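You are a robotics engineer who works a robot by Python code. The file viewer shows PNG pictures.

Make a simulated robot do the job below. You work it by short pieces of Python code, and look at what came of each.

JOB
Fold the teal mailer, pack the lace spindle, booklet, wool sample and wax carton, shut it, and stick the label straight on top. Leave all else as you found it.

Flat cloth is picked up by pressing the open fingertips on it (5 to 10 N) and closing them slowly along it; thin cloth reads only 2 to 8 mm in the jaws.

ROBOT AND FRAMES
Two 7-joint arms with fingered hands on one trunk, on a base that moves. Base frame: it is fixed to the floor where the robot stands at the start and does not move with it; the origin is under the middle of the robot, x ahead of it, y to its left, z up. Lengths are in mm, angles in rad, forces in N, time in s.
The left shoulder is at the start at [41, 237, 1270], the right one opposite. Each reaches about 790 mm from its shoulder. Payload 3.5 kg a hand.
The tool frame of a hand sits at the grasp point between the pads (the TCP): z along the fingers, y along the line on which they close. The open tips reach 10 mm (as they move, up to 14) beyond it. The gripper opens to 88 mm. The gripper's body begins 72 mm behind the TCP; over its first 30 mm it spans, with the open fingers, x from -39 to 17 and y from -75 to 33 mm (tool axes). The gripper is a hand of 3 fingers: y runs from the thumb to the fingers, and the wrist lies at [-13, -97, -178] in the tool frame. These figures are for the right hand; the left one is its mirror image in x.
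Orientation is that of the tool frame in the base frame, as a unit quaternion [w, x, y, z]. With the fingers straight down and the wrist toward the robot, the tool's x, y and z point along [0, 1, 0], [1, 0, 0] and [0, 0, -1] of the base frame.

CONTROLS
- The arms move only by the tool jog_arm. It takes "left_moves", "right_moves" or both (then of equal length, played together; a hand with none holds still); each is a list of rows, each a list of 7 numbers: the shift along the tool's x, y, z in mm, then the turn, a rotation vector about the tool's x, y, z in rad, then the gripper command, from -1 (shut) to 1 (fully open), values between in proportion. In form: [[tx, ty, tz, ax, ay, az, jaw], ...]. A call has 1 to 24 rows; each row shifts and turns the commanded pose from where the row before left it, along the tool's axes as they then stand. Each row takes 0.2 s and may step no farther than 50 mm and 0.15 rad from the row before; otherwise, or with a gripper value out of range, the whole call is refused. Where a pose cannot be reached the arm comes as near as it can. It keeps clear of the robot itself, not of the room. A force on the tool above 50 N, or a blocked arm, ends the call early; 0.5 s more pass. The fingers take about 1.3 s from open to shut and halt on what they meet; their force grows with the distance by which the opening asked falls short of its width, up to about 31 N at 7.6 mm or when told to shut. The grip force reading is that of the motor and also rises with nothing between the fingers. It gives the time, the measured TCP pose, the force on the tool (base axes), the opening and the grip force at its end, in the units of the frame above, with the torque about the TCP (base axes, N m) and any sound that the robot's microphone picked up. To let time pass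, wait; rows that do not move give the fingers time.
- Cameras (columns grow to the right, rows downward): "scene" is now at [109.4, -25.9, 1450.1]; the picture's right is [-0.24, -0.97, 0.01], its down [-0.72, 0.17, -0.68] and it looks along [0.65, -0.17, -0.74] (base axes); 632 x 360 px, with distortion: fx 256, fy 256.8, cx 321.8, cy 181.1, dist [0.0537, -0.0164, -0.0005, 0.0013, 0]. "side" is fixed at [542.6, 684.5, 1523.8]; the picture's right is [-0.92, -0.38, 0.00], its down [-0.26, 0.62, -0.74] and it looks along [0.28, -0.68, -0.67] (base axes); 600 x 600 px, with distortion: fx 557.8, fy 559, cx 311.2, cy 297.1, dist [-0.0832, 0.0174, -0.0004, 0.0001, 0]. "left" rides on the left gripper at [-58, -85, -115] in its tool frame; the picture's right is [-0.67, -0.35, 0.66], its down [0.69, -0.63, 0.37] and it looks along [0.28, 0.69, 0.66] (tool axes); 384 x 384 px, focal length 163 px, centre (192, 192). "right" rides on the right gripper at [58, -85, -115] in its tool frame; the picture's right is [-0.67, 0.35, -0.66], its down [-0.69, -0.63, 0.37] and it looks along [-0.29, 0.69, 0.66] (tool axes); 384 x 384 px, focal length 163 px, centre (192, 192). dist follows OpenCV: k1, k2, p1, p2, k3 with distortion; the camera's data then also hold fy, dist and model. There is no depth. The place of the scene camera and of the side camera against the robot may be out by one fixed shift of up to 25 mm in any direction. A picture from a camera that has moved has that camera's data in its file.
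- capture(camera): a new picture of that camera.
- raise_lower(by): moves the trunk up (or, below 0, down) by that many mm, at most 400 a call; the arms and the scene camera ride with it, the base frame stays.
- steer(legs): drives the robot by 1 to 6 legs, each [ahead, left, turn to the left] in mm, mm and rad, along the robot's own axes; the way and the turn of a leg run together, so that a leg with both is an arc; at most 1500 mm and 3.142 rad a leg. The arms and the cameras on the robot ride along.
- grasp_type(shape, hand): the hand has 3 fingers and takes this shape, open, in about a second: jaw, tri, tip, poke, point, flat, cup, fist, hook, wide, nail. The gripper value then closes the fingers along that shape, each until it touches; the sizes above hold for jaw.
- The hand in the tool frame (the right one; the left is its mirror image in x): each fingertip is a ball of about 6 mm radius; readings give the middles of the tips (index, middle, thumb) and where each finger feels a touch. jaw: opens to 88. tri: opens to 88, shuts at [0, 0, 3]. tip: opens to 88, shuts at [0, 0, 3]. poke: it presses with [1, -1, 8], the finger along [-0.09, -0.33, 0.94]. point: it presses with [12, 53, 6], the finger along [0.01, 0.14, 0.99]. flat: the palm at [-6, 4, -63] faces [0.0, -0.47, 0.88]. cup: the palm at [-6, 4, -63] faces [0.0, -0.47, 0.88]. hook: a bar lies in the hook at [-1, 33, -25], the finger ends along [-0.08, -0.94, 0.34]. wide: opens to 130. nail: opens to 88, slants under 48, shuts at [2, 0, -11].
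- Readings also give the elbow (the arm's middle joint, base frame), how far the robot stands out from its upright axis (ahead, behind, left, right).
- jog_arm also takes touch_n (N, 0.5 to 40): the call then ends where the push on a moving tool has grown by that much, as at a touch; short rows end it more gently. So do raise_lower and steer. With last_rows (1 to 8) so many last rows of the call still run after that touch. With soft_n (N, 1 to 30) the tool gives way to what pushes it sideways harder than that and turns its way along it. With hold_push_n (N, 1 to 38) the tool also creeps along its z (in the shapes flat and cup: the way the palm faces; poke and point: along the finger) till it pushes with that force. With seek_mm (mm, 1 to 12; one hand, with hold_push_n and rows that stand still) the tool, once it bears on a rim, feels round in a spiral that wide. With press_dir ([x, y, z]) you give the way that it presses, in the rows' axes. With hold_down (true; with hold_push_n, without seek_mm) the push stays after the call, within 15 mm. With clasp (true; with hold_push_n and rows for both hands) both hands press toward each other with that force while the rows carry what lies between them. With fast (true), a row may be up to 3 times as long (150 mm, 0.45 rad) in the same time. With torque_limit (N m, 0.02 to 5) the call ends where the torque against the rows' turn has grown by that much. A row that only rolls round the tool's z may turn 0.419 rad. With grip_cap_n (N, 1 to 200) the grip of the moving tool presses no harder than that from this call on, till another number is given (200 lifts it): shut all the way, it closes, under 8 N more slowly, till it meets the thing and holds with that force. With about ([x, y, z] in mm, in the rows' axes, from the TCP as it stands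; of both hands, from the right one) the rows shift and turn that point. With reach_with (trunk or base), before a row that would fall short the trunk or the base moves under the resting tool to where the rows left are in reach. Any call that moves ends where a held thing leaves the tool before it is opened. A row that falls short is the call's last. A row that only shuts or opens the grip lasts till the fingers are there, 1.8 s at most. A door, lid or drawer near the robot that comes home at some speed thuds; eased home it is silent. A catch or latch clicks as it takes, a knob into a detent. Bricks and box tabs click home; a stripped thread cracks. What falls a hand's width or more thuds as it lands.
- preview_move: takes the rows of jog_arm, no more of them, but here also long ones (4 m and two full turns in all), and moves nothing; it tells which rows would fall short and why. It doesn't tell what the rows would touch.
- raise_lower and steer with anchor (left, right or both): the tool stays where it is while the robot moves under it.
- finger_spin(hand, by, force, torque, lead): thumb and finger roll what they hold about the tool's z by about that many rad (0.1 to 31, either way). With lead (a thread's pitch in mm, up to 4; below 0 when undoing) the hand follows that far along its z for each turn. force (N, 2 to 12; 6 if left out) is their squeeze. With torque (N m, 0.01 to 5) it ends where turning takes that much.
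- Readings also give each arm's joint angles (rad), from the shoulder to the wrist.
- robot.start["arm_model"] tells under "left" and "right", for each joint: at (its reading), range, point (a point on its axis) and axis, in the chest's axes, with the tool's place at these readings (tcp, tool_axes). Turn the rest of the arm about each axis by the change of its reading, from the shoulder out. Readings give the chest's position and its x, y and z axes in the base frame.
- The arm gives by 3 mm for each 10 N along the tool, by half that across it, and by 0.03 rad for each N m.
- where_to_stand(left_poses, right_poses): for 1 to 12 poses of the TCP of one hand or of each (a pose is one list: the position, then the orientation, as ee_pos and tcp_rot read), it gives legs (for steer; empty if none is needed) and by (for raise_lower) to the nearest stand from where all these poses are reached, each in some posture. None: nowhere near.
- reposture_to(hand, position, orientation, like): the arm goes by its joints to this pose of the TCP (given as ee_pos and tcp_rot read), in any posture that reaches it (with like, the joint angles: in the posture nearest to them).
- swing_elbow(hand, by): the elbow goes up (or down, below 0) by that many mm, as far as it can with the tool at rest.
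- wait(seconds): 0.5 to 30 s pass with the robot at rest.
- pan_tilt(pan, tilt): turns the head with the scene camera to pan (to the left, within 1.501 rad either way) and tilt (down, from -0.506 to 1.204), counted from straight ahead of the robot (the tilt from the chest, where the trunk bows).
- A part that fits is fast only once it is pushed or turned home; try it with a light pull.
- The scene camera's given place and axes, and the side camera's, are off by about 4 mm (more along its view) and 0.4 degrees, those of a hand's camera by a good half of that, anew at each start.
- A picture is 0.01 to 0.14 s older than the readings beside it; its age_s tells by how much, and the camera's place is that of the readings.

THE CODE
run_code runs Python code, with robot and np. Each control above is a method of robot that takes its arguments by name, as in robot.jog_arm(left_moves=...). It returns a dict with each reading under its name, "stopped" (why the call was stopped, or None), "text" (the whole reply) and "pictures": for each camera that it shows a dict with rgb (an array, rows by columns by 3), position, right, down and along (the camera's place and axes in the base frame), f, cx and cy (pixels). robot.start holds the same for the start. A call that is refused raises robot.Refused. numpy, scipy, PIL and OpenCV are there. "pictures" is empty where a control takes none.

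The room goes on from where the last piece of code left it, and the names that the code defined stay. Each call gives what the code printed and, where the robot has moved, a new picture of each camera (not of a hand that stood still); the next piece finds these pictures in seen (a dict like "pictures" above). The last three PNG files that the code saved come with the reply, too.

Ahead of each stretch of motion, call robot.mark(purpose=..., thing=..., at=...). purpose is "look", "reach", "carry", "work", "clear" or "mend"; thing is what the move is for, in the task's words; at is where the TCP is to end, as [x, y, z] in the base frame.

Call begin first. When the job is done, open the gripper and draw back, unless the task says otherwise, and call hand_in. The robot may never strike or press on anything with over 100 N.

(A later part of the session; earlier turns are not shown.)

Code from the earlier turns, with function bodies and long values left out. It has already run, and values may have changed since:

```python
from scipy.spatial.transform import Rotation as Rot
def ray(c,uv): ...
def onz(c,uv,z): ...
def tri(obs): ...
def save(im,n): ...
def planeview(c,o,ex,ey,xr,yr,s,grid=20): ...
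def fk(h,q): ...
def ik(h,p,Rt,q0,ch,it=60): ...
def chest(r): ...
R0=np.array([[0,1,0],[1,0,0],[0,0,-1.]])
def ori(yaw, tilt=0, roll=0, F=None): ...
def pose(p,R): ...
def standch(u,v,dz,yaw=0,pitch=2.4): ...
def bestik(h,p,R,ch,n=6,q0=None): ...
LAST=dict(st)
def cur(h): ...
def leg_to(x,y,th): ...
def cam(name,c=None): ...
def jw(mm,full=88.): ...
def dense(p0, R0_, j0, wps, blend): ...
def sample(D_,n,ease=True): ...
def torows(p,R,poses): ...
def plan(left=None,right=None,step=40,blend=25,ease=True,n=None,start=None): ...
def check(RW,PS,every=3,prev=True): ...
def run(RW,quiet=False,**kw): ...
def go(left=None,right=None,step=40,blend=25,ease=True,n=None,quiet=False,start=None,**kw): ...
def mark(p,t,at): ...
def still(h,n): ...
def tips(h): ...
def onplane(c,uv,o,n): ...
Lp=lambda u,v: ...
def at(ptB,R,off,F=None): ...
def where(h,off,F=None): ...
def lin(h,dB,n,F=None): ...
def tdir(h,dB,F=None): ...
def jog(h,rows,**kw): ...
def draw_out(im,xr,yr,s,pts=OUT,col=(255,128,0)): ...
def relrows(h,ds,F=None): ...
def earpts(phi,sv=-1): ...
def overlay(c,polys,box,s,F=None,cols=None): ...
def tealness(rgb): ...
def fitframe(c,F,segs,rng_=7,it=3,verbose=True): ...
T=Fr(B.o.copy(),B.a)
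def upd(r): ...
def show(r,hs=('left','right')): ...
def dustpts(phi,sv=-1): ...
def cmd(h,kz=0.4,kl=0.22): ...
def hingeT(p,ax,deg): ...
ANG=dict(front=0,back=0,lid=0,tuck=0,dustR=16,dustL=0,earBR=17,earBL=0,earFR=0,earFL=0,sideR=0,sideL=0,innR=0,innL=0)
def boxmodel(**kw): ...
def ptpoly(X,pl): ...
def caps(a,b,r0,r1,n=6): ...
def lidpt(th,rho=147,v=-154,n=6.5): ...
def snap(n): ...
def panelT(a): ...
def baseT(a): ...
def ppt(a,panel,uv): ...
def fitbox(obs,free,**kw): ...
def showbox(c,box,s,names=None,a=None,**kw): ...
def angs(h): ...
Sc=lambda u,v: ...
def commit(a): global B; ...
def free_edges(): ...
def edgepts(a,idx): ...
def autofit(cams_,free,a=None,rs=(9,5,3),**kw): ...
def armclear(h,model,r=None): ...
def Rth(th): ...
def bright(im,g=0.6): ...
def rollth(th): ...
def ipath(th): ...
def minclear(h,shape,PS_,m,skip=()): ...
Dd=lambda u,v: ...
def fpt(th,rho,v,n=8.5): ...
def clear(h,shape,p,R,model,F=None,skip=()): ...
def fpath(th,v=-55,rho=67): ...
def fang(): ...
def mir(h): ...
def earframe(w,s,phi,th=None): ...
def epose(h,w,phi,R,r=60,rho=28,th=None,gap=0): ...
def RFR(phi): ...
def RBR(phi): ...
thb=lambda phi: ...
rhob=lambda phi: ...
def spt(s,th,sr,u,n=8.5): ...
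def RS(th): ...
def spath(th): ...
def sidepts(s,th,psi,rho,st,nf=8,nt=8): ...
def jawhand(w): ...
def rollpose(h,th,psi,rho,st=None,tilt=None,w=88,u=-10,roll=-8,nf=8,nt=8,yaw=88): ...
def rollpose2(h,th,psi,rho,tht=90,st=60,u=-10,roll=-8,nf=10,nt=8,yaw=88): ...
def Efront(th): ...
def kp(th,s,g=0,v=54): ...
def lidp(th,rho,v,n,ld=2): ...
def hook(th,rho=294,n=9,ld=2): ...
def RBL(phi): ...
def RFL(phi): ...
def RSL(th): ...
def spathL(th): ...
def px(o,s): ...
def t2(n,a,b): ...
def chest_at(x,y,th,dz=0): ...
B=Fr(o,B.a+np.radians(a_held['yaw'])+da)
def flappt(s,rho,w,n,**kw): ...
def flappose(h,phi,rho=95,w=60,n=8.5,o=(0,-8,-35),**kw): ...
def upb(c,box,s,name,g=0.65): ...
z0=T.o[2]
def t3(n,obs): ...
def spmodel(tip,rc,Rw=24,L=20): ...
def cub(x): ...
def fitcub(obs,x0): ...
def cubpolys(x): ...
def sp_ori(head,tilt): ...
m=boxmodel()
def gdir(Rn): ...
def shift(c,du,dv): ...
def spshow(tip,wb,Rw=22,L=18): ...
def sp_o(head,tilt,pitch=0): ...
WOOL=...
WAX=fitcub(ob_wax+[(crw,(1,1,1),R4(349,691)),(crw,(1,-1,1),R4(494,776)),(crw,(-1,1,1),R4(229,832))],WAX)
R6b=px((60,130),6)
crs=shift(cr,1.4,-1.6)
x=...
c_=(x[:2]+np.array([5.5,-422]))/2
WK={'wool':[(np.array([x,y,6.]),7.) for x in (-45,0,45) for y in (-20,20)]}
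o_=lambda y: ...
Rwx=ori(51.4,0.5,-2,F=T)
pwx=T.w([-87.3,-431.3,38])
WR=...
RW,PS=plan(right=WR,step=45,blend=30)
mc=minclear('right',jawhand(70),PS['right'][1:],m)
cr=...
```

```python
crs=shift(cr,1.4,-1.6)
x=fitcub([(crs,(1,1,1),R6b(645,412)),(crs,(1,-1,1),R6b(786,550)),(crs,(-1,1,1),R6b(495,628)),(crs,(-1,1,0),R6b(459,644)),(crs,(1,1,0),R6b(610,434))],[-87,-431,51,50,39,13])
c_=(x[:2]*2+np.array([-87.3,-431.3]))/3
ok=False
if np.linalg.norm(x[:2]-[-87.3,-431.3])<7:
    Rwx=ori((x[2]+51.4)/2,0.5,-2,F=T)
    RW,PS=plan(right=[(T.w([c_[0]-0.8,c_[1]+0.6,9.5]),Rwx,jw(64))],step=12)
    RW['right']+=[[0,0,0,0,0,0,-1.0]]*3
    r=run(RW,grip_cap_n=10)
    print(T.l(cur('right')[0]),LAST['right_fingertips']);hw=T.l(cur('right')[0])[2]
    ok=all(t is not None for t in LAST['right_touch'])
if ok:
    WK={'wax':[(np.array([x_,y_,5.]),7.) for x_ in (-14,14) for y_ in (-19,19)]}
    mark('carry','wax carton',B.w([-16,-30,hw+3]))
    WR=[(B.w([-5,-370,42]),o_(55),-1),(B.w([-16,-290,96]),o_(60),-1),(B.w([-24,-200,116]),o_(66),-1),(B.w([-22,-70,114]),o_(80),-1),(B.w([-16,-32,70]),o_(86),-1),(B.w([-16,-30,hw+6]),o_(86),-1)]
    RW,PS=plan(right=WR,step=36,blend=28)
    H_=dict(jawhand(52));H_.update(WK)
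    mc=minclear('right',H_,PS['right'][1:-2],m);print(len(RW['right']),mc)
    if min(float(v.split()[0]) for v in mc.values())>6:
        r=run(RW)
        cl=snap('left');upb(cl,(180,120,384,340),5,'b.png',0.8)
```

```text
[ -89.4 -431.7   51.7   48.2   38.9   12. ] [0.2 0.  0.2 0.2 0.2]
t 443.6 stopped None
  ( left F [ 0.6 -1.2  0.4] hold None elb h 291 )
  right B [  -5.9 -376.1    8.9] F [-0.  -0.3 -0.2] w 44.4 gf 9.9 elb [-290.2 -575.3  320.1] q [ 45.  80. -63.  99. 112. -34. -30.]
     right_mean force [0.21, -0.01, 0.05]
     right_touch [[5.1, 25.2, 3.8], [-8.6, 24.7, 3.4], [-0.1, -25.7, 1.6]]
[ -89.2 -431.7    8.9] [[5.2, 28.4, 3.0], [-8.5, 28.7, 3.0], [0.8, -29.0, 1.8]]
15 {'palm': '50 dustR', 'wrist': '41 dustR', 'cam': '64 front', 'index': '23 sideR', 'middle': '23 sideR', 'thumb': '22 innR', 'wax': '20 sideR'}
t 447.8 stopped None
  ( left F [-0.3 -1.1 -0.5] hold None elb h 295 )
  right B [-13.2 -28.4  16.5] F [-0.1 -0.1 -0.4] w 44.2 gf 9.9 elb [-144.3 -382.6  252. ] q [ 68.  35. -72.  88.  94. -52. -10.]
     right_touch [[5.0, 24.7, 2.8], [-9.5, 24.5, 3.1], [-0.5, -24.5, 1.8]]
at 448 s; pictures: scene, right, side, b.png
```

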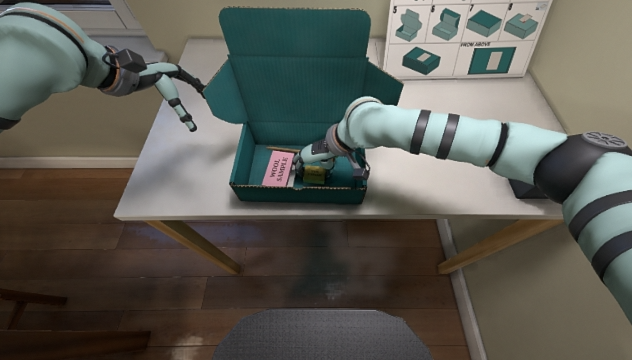

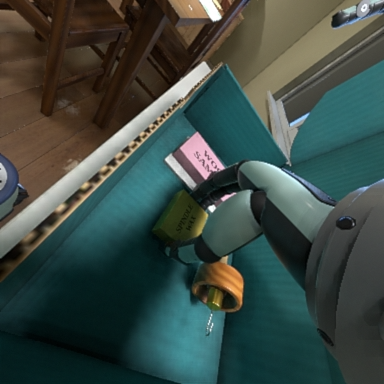

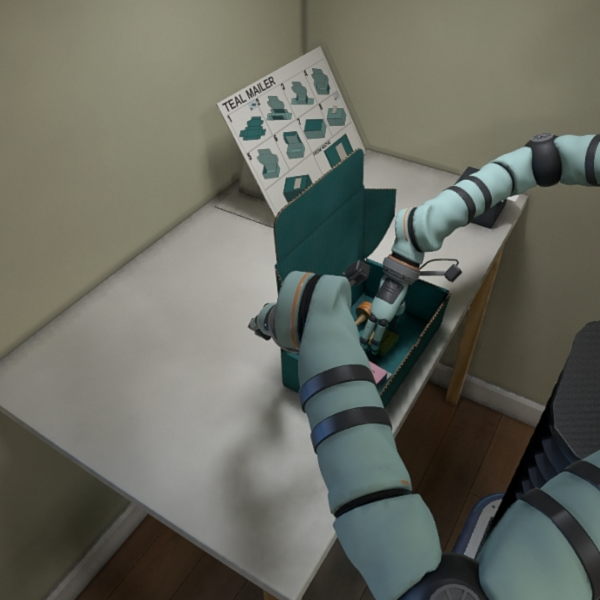

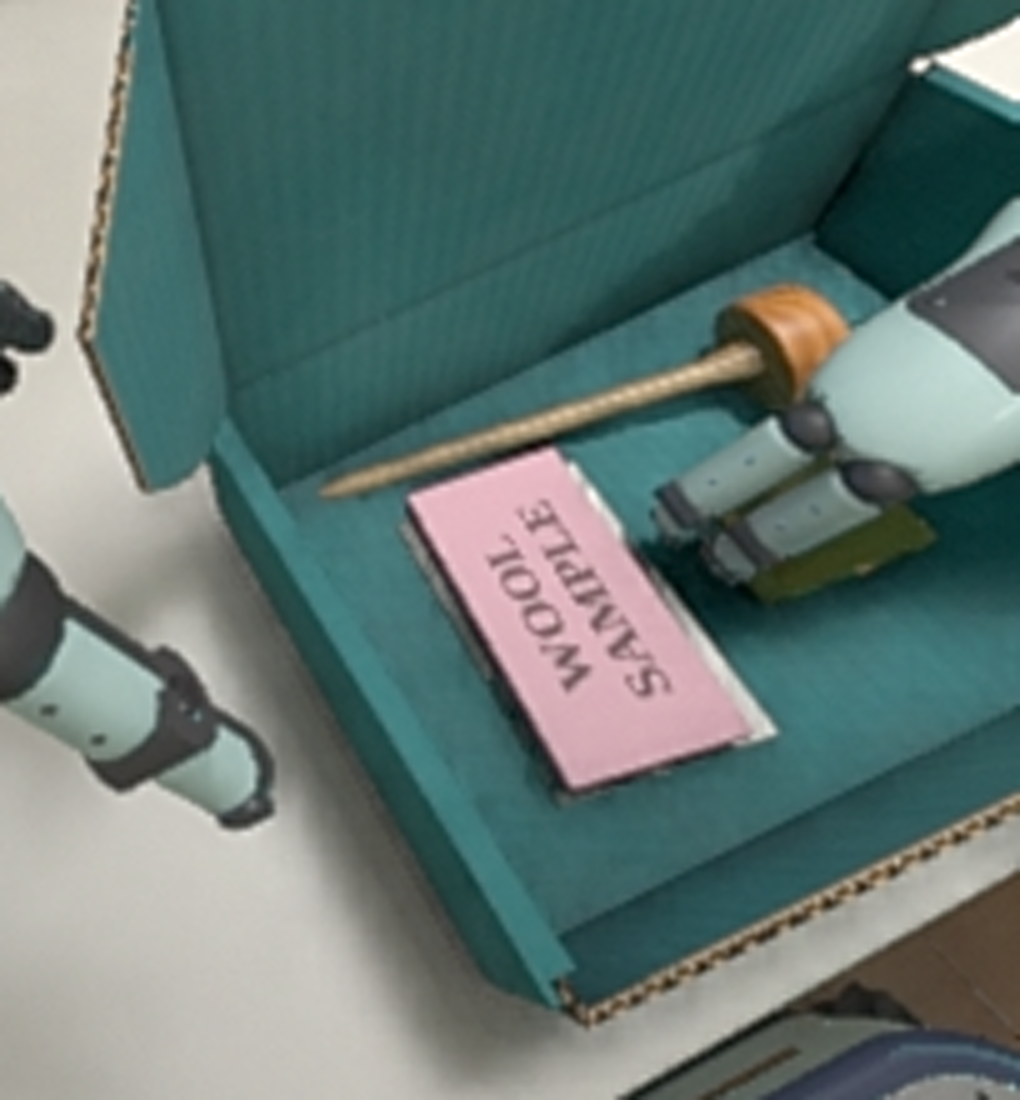

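```python
r=jog('right',lin('right',[-1,0,-4.6],2))
mark('clear','wax carton',B.w([-20,-30,120]))
r=jog('right',[[0,0,0,0,0,0,jw(54)],[0,0,0,0,0,0,jw(60)]],grip_cap_n=200)
cs=snap('scene');cd=snap('side');cl=snap('left')
upb(cs,(190,0,420,215),5,'a.png',0.75);upb(cl,(160,0,384,384),3,'b.png',0.75);upb(cd,(260,135,460,330),6,'c.png',0.75)
ch=chest(LAST)
for h in ('left','right'): print(h,'shoulder',B.l(ch[0]+fk(h,LAST[h+'_joint angles'])[2][1]@ch[1].T))
print(LAST['chest axes'],LAST['trunk travel left (down, up)'])
```

```text
t 448.5 stopped None
  ( left F [-0.   0.6 -0.1] hold None elb h 295 )
  right B [-14.7 -29.5  11.5] F [-0.3  0.4 -0.5] w 44.2 gf 9.7 elb [-147.2 -381.4  246.4] q [ 68.  34. -72.  88.  94. -52. -10.]
     right_touch [[4.8, 25.1, 2.5], [-9.1, 25.0, 3.3], [0.2, -25.4, 2.1]]
t 449.9 stopped None
  ( left F [ 0.5 -0.7  0. ] hold None elb h 295 )
  right B [-14.7 -29.4  11.7] F [0.5 0.4 0.4] w 59.8 gf 0.1 elb [-147.2 -381.4  246.4] q [ 68.  34. -72.  88.  94. -52. -10.]
     right_mean force [-0.08, 0.13, 0.08]
left shoulder [-432.9  176.4  357. ]
right shoulder [-410.8 -298.5  363.6]
[[0.9795, -0.1543, -0.1298], [0.1555, 0.9878, -0.0009], [0.1283, -0.0193, 0.9915]] [-237.0, 217.0]
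at 450 s; pictures: scene, right, side, a.png, b.png, c.png
```

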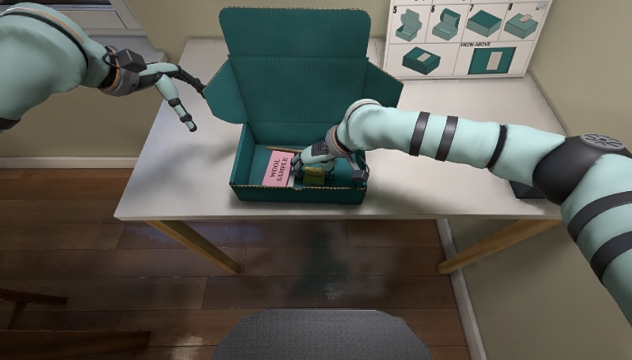

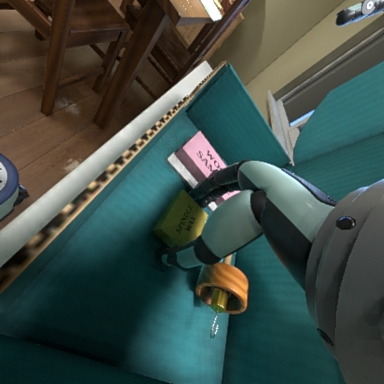

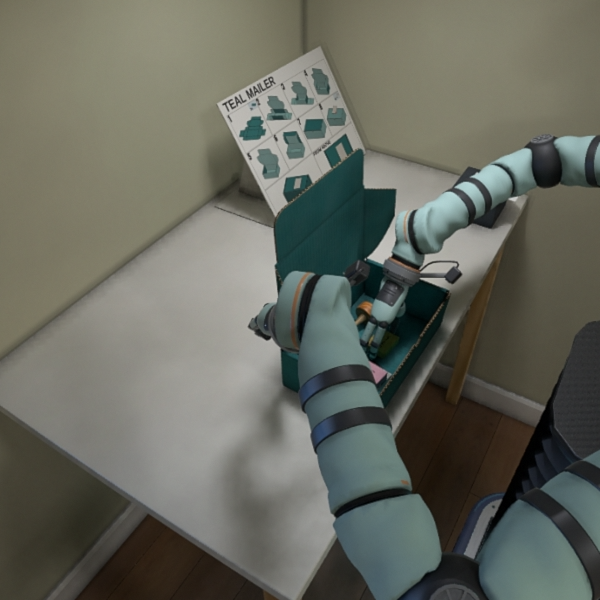

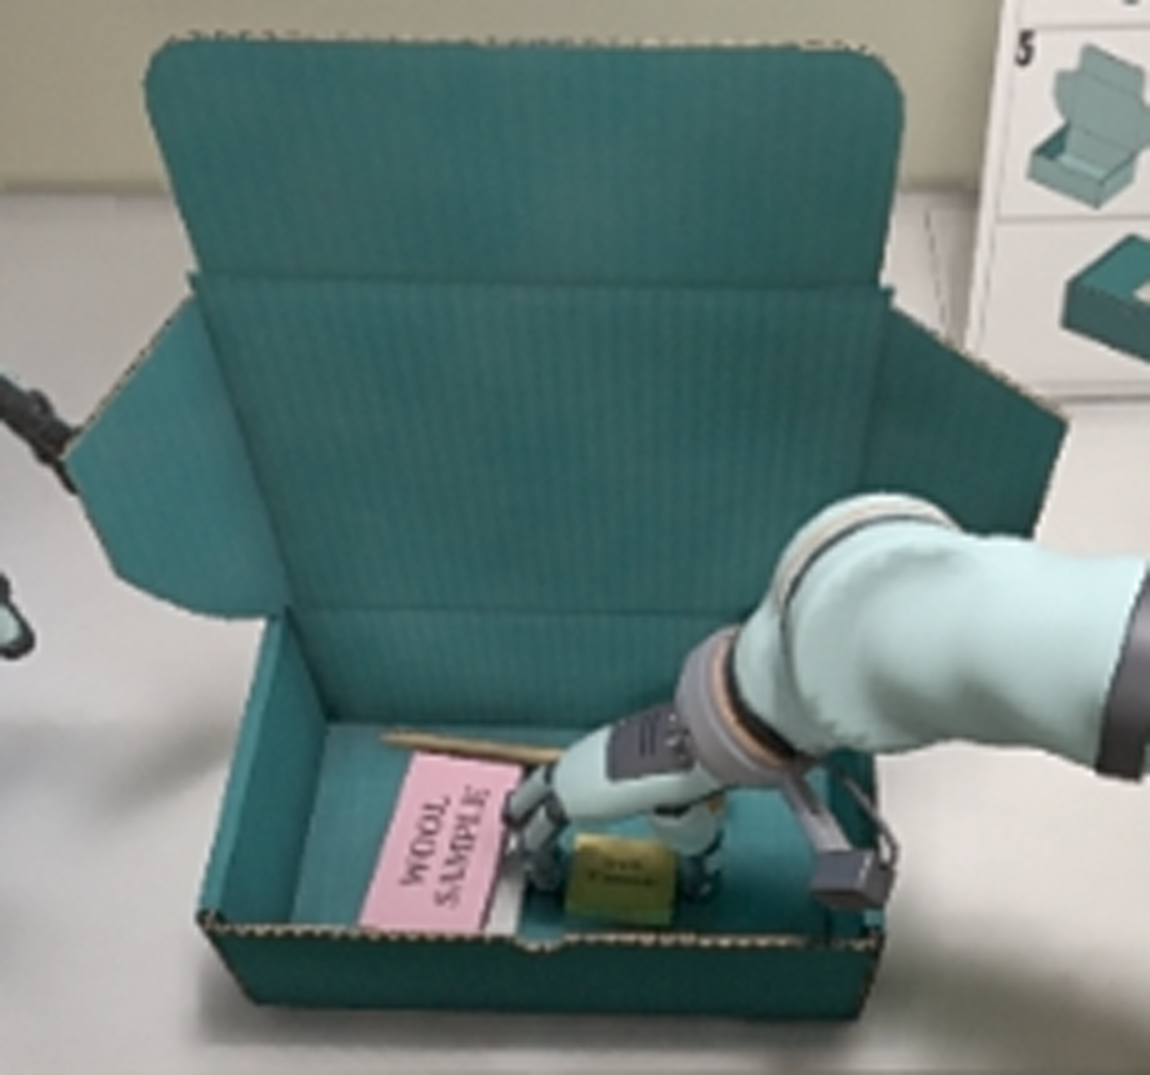

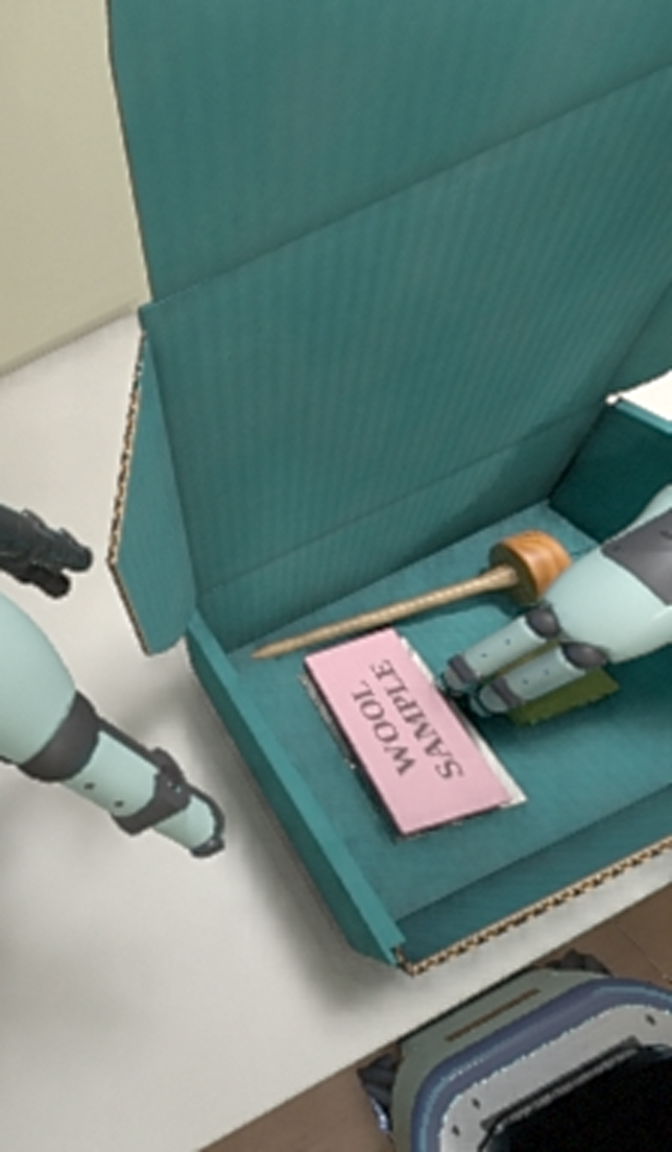

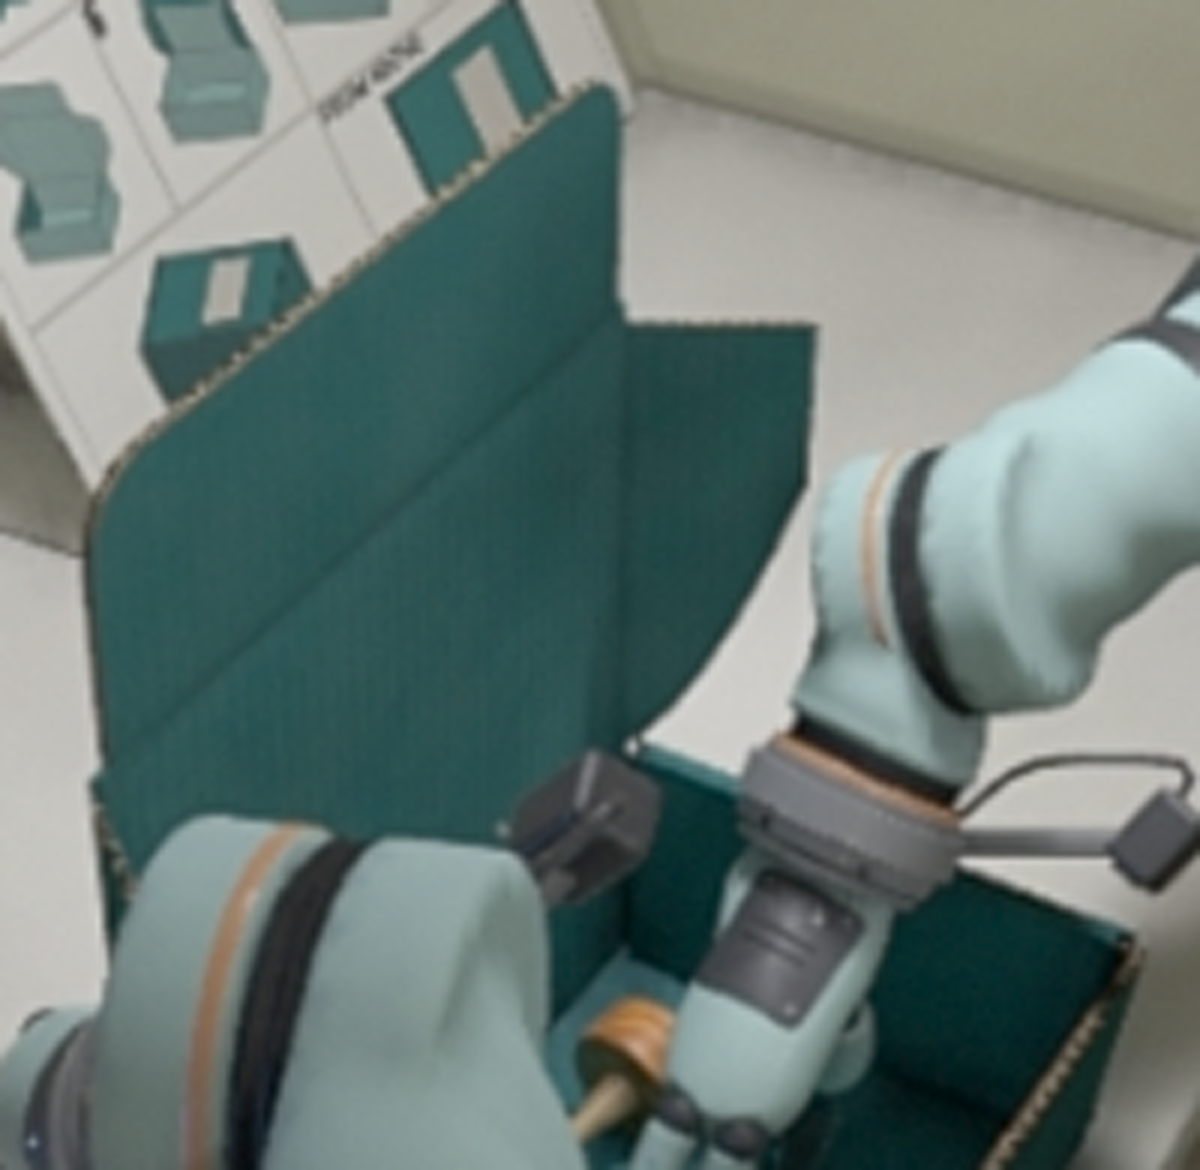

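```python
S5=px((190,0),5);L3=px((160,0),3);D6=px((260,135),6)
P={'lidTL':[(cs,S5(189,274)),(cl,L3(141,308)),(cd,D6(92,774))],
'lidTR':[(cs,S5(893,288)),(cd,D6(623,303))],
'dustL top':[(cs,S5(65,460)),(cl,L3(109,561))],
'dustL low':[(cs,S5(115,573)),(cl,L3(149,652))],
'dustR top':[(cs,S5(1069,423)),(cd,D6(818,324))],
'front TL':[(cs,S5(209,926)),(cl,L3(411,972))],
'front TR':[(cs,S5(876,944)),(cd,D6(1131,962))],
'hingeL':[(cs,S5(291,606)),(cl,L3(196,603))],
'back R top':[(cl,L3(613,401)),(cd,D6(632,745))],
'floor BR':[(cl,L3(550,500)),(cd,D6(627,950))],
'bottom FL':[(cs,S5(251,1003)),(cl,L3(353,954))]}
for k,o in P.items():
    X,e=tri(o);print(k,B.l(X),np.round(e,1))
def onplane(c,q,ax,val,F=None):
    F=F or B;o=F.l(c['position']);v=ray(c,q)[0]@F.R;return o+v*(val-o[ax])/v[ax]
for u_ in (94,98,102): print(u_,'tuck top scene',onplane(cs,S5(520,42),0,u_),'side',onplane(cd,D6(400,228),0,u_))
print('botFR',B.l(onz(cs,S5(858,1020),z0-2)[0]))
```

```text
lidTL [ 90.9 126.8 244. ] [0.5 0.8 0.8]
lidTR [  93.2 -125.3  243.4] [0.8 0.8]
dustL top [ 33.4 169.8 209.9] [0.6 0.6]
dustL low [ 26.8 168.7 160.6] [0.3 0.3]
dustR top [  63.5 -193.1  212.3] [0.5 0.5]
front TL [-87.3 132.7  82.7] [0.8 0.8]
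front TR [ -82.6 -136.8   76.4] [1.3 1.3]
hingeL [ 80.1 128.8  85.8] [1. 1.]
back R top [  83.8 -135.    83.7] [0.1 0.1]
floor BR [  88.7 -155.   -17.5] [1.2 1.2]
bottom FL [-84.4 137.9   5. ] [0.8 0.8]
94 tuck top scene [ 94.    0.7 320.9] side [ 94.   -8.4 321.3]
98 tuck top scene [ 98.    1.3 318.9] side [ 98.  -14.9 317. ]
102 tuck top scene [102.    1.8 316.9] side [102.  -21.3 312.6]
botFR [ -78.5 -140.6   -2. ]
at 450 s; pictures: none, as the robot has not moved
```

```python
ANG.update(lid=-3.8,tuck=1.8,dustR=23,dustL=54);m=boxmodel()
HG=np.array([81.5,85.])
def dr(a): a=np.radians(a);return np.array([-np.sin(a),np.cos(a)])
def tk(th,ph,d,v=-20,n=0):
    q=HG+159*dr(th)+d*dr(th+ph)+n*dr(th+ph-90);return np.array([q[0],v,q[1]])
def tpose(th,ph,tilt,d=63,j=-1,yaw=0.5):
    R=ori(yaw,tilt,0);return at(tk(th,ph,d),R,[0,0,2.5]),R,j
top=tpose(-3.8,1.8,4,d=63+30,j=jw(46));pin=tpose(-3.8,1.8,4,j=jw(40))
WR=[(B.w([-18,-29,100]),ori(80,0,0),jw(58)),(B.w([-6,-24,240]),ori(35,2,0),jw(48)),(B.w([42,-20,346]),ori(6,4,0),jw(46)),(top[0]+[0,0,4],top[1],jw(46)),(top[0]+[0,0,-6],top[1],jw(44))]
RW,PS=plan(right=WR,step=45,blend=22)
print(len(RW['right']),minclear('right',jawhand(50),PS['right'][1:],m));check(RW,PS,every=3)
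FOLD=[(-1,8,16),(-2,22,28),(-4,40,42),(-5,60,56),(-6,80,68),(-6,100,78),(-6,116,84)]
RW2,PS2=plan(right=WR+[pin]+[tpose(*f) for f in FOLD],step=45,blend=10)
check(RW2,{'right':PS2['right']},every=2)
```

```text
15 {'palm': '58 tuck', 'wrist': '56 dustR', 'cam': '89 front', 'index': '20 tuck', 'middle': '19 tuck', 'thumb': '25 tuck'}
right 2 tcp [-17.2 -28.7 109.6] err 0 q [ 78.  41. -71.  99.  96. -58.  13.] elb [-128.3 -394.2  310. ] wr [ -27.1 -126.3  287.2]
right 5 tcp [-11.3 -26.2 178.5] err 0 q [ 88.  44. -72. 108.  85. -65.  53.] elb [-122.7 -395.2  364. ] wr [ -59.3 -115.1  354.5]
right 8 tcp [ -1.9 -23.7 248.8] err 0 q [100.  44. -74. 109.  88. -80.  85.] elb [-121.  -374.7  424.8] wr [-82.3 -90.  422.8]
right 11 tcp [ 34.5 -20.6 329.5] err 0 q [114.  40. -77.  96. 101. -95. 105.] elb [-130.5 -333.1  489.1] wr [-69.6 -52.6 500.7]
right 14 tcp [ 95.1 -20.  333.1] err 0 q [115.  33. -79.  79. 100. -96. 104.] elb [-125.5 -297.7  483.1] wr [-14.  -33.6 503.6]
every row is in reach
right fingertips at the last pose, as now bent (base frame): [[837.0, -4.0, 1135.0], [834.0, -18.0, 1135.0], [764.0, 4.0, 1130.0]]
right 1 tcp [-17.1 -29.1  76.4] err 0 q [ 74.  39. -71.  95.  97. -56.   3.] elb [-132.4 -389.9  287.4] wr [ -20.7 -127.3  254. ]
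right 3 tcp [-15.1 -27.8 133.9] err 0 q [ 81.  43. -72. 102.  91. -59.  27.] elb [-126.1 -397.1  329.1] wr [ -38.7 -124.   311. ]
right 5 tcp [-11.1 -26.1 180.6] err 0 q [ 88.  44. -72. 108.  85. -65.  54.] elb [-122.5 -394.9  365.7] wr [ -60.2 -114.6  356.5]
right 7 tcp [ -7.1 -24.5 227.2] err 0 q [ 96.  45. -73. 110.  86. -76.  77.] elb [-120.6 -383.   405.8] wr [-78.8 -98.8 401.9]
right 9 tcp [ 12.  -22.5 279.7] err 0 q [105.  43. -75. 105.  93. -86.  94.] elb [-123.  -360.7  450.3] wr [-79.1 -76.7 452.7]
right 11 tcp [ 36.8 -20.4 334.5] err 0 q [115.  39. -77.  95. 101. -95. 106.] elb [-131.5 -330.   492.8] wr [-68.3 -50.  505.5]
right 13 tcp [ 94.9 -20.  328.1] err 0 q [114.  33. -79.  80. 100. -95. 104.] elb [-124.6 -298.2  480.8] wr [-14.1 -33.6 498.7]
right 15 tcp [ 76.5 -20.  308.8] err 0 q [114.  36. -84.  95.  86. -95. 120.] elb [-125.6 -313.3  481.8] wr [-64.9 -33.9 453.8]
right 17 tcp [ 62.3 -20.  303.6] err 0 q [ 115.   36.  -90.  107.   72. -103.  139.] elb [-125.8 -311.   482.6] wr [-111.8  -34.2  406.9]
right 19 tcp [ 50.6 -20.  292.3] err 0 q [ 114.   32.  -97.  113.   63. -119.  158.] elb [-120.  -294.2  467.1] wr [-144.3  -34.4  347. ]
right 21 tcp [ 39.1 -20.  273.2] err 0 q [ 103.   27.  -99.  113.   53. -142.  170.] elb [-107.2 -286.4  401.6] wr [-163.3  -34.4  275.5]
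right 23 tcp [ 33.4 -20.  244.3] err 0 q [  88.   22. -100.  106.   32. -151.  170.] elb [-110.6 -288.2  318.1] wr [-162.7  -34.4  194. ]
right 25 tcp [ 36.4 -20.  221.8] err 0 q [  82.   19. -102.   97.   18. -150.  170.] elb [-119.2 -284.5  281.7] wr [-150.4  -34.3  144. ]
every row is in reach
right fingertips at the last pose, as now bent (base frame): [[750.0, 12.0, 1060.0], [748.0, -2.0, 1060.0], [742.0, 9.0, 987.0]]
at 450 s; pictures: scene, side
```

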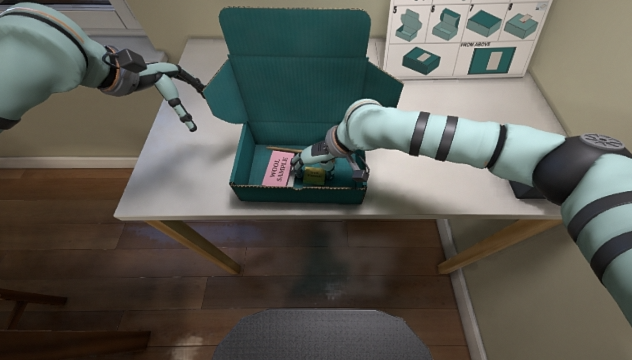

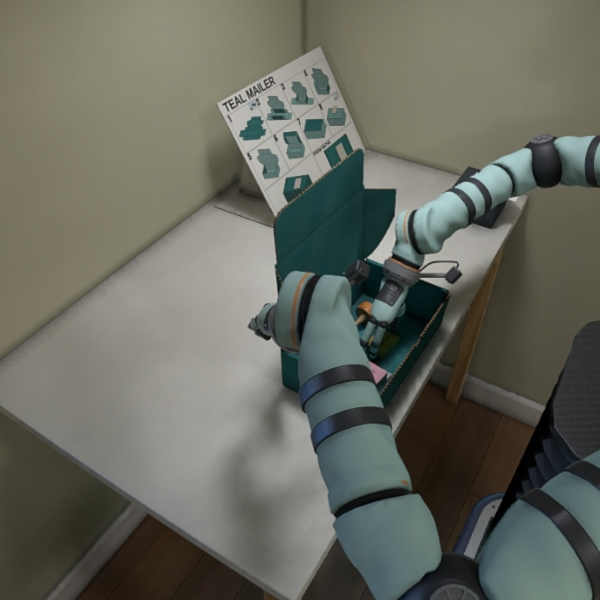

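```python
def ori2(tilt,sw,yaw=0.5):
    return B.R@Rot.from_euler('z',yaw,degrees=True).as_matrix()@Rot.from_euler('y',-tilt,degrees=True).as_matrix()@Rot.from_euler('x',sw,degrees=True).as_matrix()@R0
def tpose(th,ph,tilt,d=62,j=-1,sw=25):
    R=ori2(tilt,sw);return at(tk(th,ph,d,v=-15),R,[-1,0,2.5]),R,j
for sw in (25,35):
    top=tpose(-3.8,1.8,4,d=62+32,j=jw(46),sw=sw);pin=tpose(-3.8,1.8,4,j=jw(40),sw=sw)
    WR=[(B.w([-18,-29,100]),ori(80,0,0),jw(58)),(B.w([-6,-26,240]),ori(35,2,sw*.4),jw(48)),(B.w([42,-24,346]),ori2(4,sw,5),jw(46)),(top[0]+[0,0,4],top[1],jw(46)),(top[0]+[0,0,-6],top[1],jw(44))]
    RW2,PS2=plan(right=WR+[pin]+[tpose(*f,sw=sw) for f in FOLD],step=45,blend=10)
    check(RW2,{'right':PS2['right']},every=3)
```

```text
right 2 tcp [-17.  -28.7 111.9] err 0 q [ 78.  41. -71.  99.  96. -58.  13.] elb [-128.6 -395.3  310.5] wr [ -25.9 -127.8  288.8]
right 5 tcp [-11.  -27.2 181.9] err 0 q [ 86.  46. -71. 106.  89. -61.  50.] elb [-126.3 -404.7  358.8] wr [ -48.2 -128.3  353.9]
right 8 tcp [ -0.2 -25.8 252.9] err 0 q [ 95.  48. -70. 109.  89. -70.  82.] elb [-127.4 -401.6  409. ] wr [ -64.7 -121.4  419.8]
right 11 tcp [ 34.  -24.3 328.3] err 0 q [102.  50. -69. 105.  91. -75. 105.] elb [-132.9 -397.   446.5] wr [ -59.  -121.5  480.3]
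right 14 tcp [ 90.8 -15.2 308.3] err 0 q [101.  44. -71.  95.  82. -74. 111.] elb [-121.1 -371.2  430.5] wr [ -21.4 -102.7  452.9]
right 17 tcp [ 63.7 -15.2 303.7] err 0 q [ 96.  46. -75. 114.  49. -82. 133.] elb [-122.8 -388.8  408.2] wr [ -96.3 -103.2  392.3]
right 20 tcp [ 45.4 -15.2 284.4] err 0 q [ 87.  42. -82. 121.  17. -95. 143.] elb [-120.1 -385.8  352.6] wr [-136.4 -103.4  302.7]
right 23 tcp [ 34.2 -15.2 244.8] err 0 q [  79.   36.  -94.  112.  -16. -104.  152.] elb [-125.  -370.7  293.9] wr [-140.1 -103.3  189.9]
right 25 tcp [ 37.2 -15.2 222.2] err 0 q [  76.   32.  -98.  103.  -26. -107.  158.] elb [-128.8 -359.5  271.8] wr [-127.1 -103.2  142. ]
every row is in reach
right fingertips at the last pose, as now bent (base frame): [[750.0, 18.0, 1060.0], [753.0, 5.0, 1060.0], [744.0, 14.0, 987.0]]
right 2 tcp [-17.1 -28.8 110.5] err 0 q [ 78.  41. -71.  98.  97. -58.  12.] elb [-128.9 -395.1  309.1] wr [ -24.7 -128.2  287.2]
right 5 tcp [-11.3 -27.3 177.6] err 0 q [ 84.  46. -70. 105.  91. -59.  46.] elb [-127.7 -407.6  352.4] wr [ -41.9 -133.4  347.9]
right 8 tcp [ -3.8 -25.9 244.8] err 0 q [ 93.  49. -69. 109.  90. -66.  78.] elb [-129.2 -409.4  398.2] wr [ -58.6 -131.1  409.4]
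right 11 tcp [ 27.1 -24.6 313. ] err 0 q [ 96.  52. -66. 108.  88. -66. 100.] elb [-135.6 -417.4  420.3] wr [ -54.6 -144.   455.3]
right 14 tcp [ 94.9 -15.6 330.6] err 0 q [ 97.  46. -66.  95.  83. -66. 109.] elb [-124.5 -389.1  419.5] wr [ -10.4 -128.9  461.9]
right 17 tcp [ 69.6 -15.6 306. ] err 0 q [ 90.  48. -68. 112.  49. -68. 126.] elb [-128.7 -410.7  383.1] wr [ -72.4 -129.2  396.1]
right 20 tcp [ 51.4 -15.6 291.9] err 0 q [ 79.  46. -70. 120.  14. -75. 134.] elb [-134.2 -416.   324.7] wr [-114.2 -129.4  319.9]
right 23 tcp [ 36.2 -15.6 260.7] err 0 q [ 69.  42. -78. 116. -25. -78. 141.] elb [-147.9 -412.6  266.5] wr [-127.4 -129.4  222.3]
right 26 tcp [ 37.3 -15.6 222.2] err 0 q [ 64.  37. -84. 103. -50. -82. 153.] elb [-156.9 -397.4  232. ] wr [-109.5 -129.2  140.2]
every row is in reach
right fingertips at the last pose, as now bent (base frame): [[749.0, 18.0, 1060.0], [755.0, 5.0, 1060.0], [743.0, 15.0, 987.0]]
at 450 s; pictures: scene, side
```

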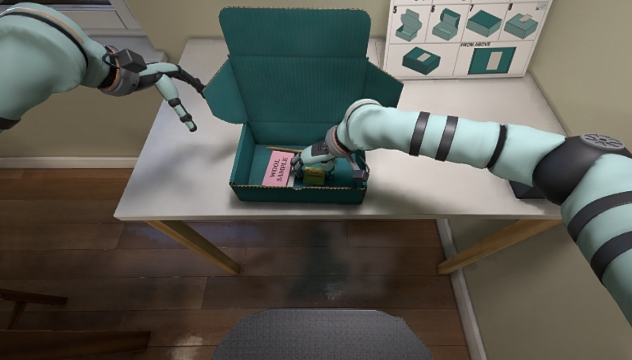

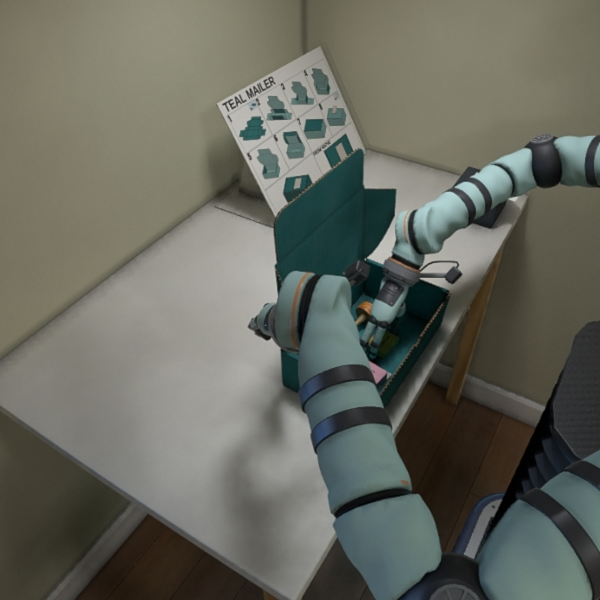

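```python
sw=25
top=tpose(-3.8,1.8,4,d=62+32,j=jw(46),sw=sw);pin=tpose(-3.8,1.8,4,j=jw(36),sw=sw)
WR=[(B.w([-18,-29,100]),ori(80,0,0),jw(58)),(B.w([-6,-26,240]),ori(35,2,sw*.4),jw(48)),(B.w([42,-24,346]),ori2(4,sw,5),jw(46)),(top[0]+[0,0,5],top[1],jw(46)),(top[0]+[0,0,-8],top[1],jw(44))]
RW,PS=plan(right=WR,step=42,blend=18)
mc=minclear('right',jawhand(46),PS['right'][1:],m);print(len(RW['right']),mc)
mark('reach','teal mailer tuck flap',pin[0])
if min(float(v.split()[0]) for v in mc.values())>6:
    r=run(RW)
    cr=snap('right');cs=snap('scene');cd=snap('side');cl=snap('left')
    a=dict(ANG)
    ln=[np.array([tk(-3.8,1.8,77,v=-100),tk(-3.8,1.8,77,v=100)]),np.array([tk(-3.8,1.8,0,v=-126),tk(-3.8,1.8,0,v=126)])]
    save(overlay(shift(cr,1.4,-1.6),ln,(0,0,384,384),3),'a.png');save(overlay(cd,ln,(250,60,430,300),4),'b.png');print(tips('right'))
```

```text
16 {'palm': '51 tuck', 'wrist': '55 dustR', 'cam': '88 front', 'index': '22 tuck', 'middle': '15 tuck', 'thumb': '23 tuck'}
t 453.6 stopped None
  ( left F [-0.2  0.1  0.3] hold None elb h 295 )
  right B [ 94.1 -15.4 333.8] F [0.4 0.2 0.3] w 41.5 gf 0.0 elb [-124.6 -364.5  443.8] q [103.  43. -70.  91.  88. -75. 108.]
[[121.   -8.5 334.5]
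 [122.5 -22.9 328.8]
 [ 67.8 -14.4 329.5]]
at 454 s; pictures: scene, right, side, a.png, b.png
```

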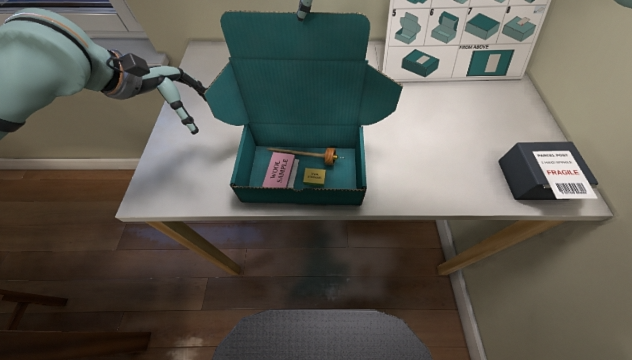

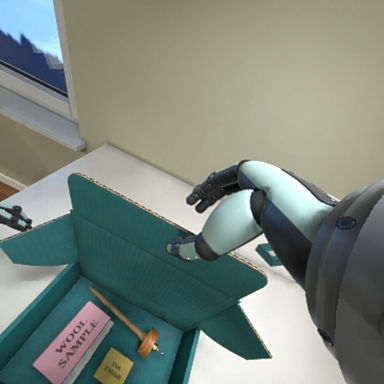

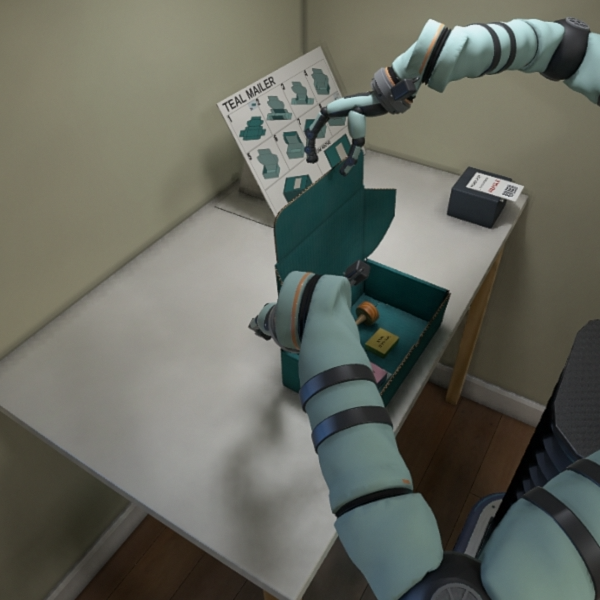

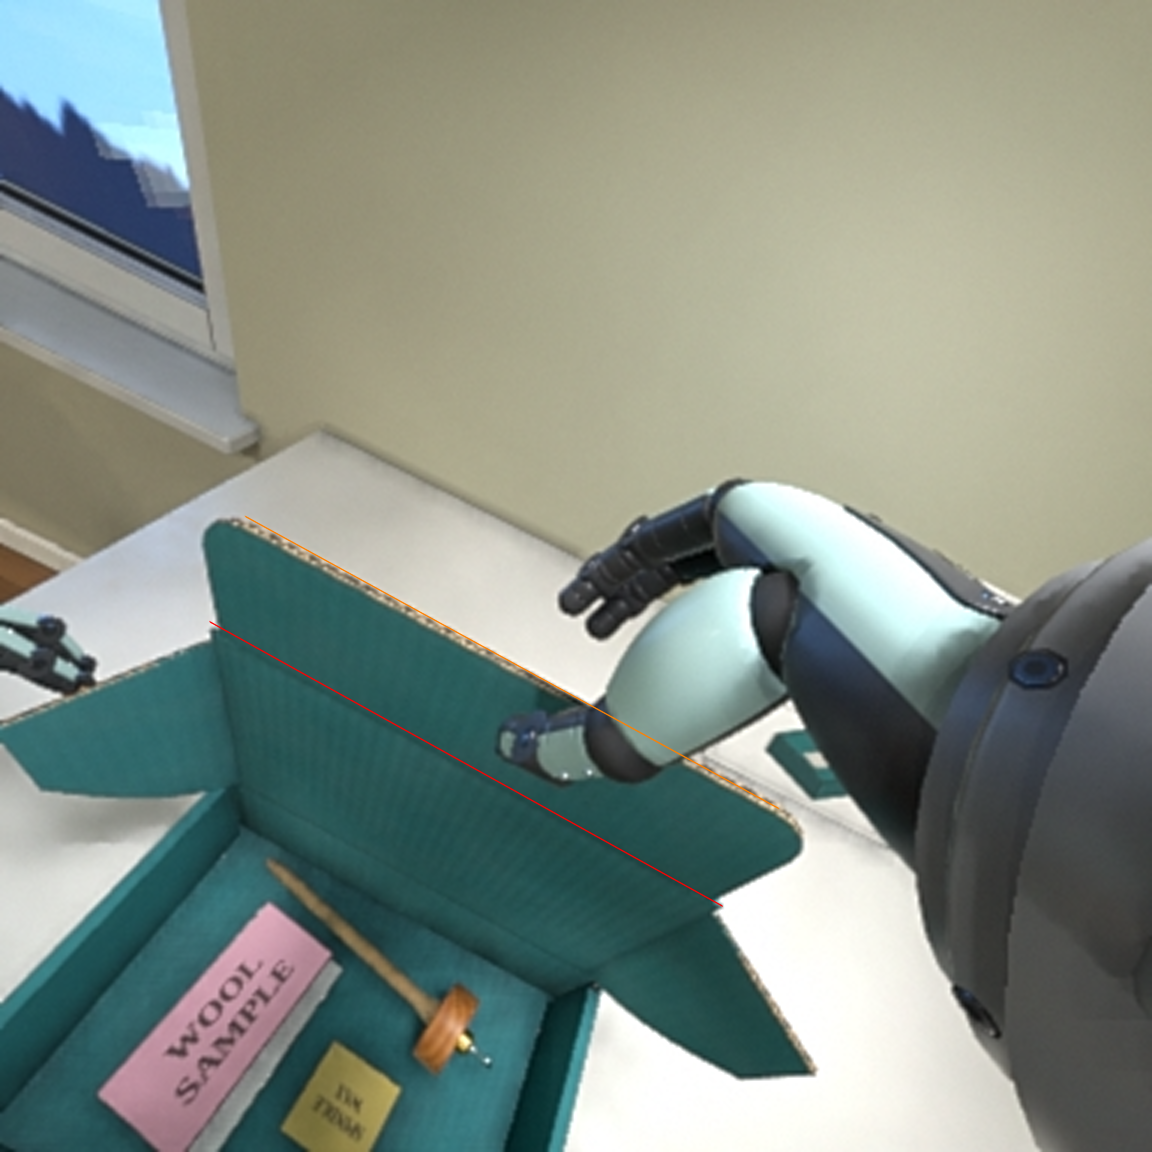

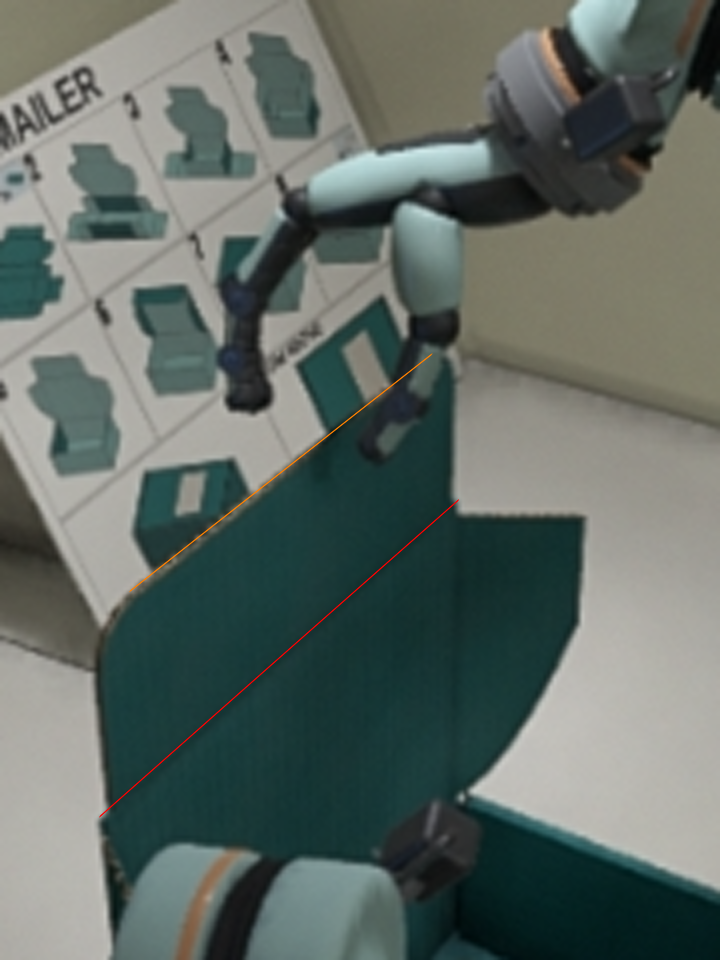

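```python
cs_lab,cd_lab=cs,cd
RW,PS=plan(right=[(pin[0]+B.d([-1,0,0]),pin[1],jw(22))],step=12)
RW['right']+=[[0,0,0,0,0,0,-1.0]]*2
r=run(RW,grip_cap_n=13)
print(tips('right'),LAST['right_fingertips'])
cs=snap('scene');cd=snap('side');cr=snap('right')
save(overlay(shift(cr,1.4,-1.6),ln,(0,100,330,384),4),'a.png')
```

```text
t 456.6 stopped None
  ( left F [-0.2  0.2 -0.5] hold None elb h 295 )
  right B [ 93.4 -14.2 305.7] F [0.2 0.4 0.4] w 1.3 gf 12.9 elb [-123.2 -369.5  432.6] q [101.  43. -71.  93.  84. -74. 110.]
     right_mean force [-0.15, 0.08, 0.21]
     right_touch [[5.9, 1.4, 3.3], [-9.0, 0.2, 2.3], [0.8, -1.5, 1.9]]
[[ 96.9  -7.7 305.6]
 [ 98.3 -21.1 299.8]
 [ 86.9 -12.1 304.2]] [[5.7, 3.6, 3.0], [-8.9, 4.5, 2.6], [1.5, -6.5, 1.8]]
at 457 s; pictures: scene, right, side, a.png
```

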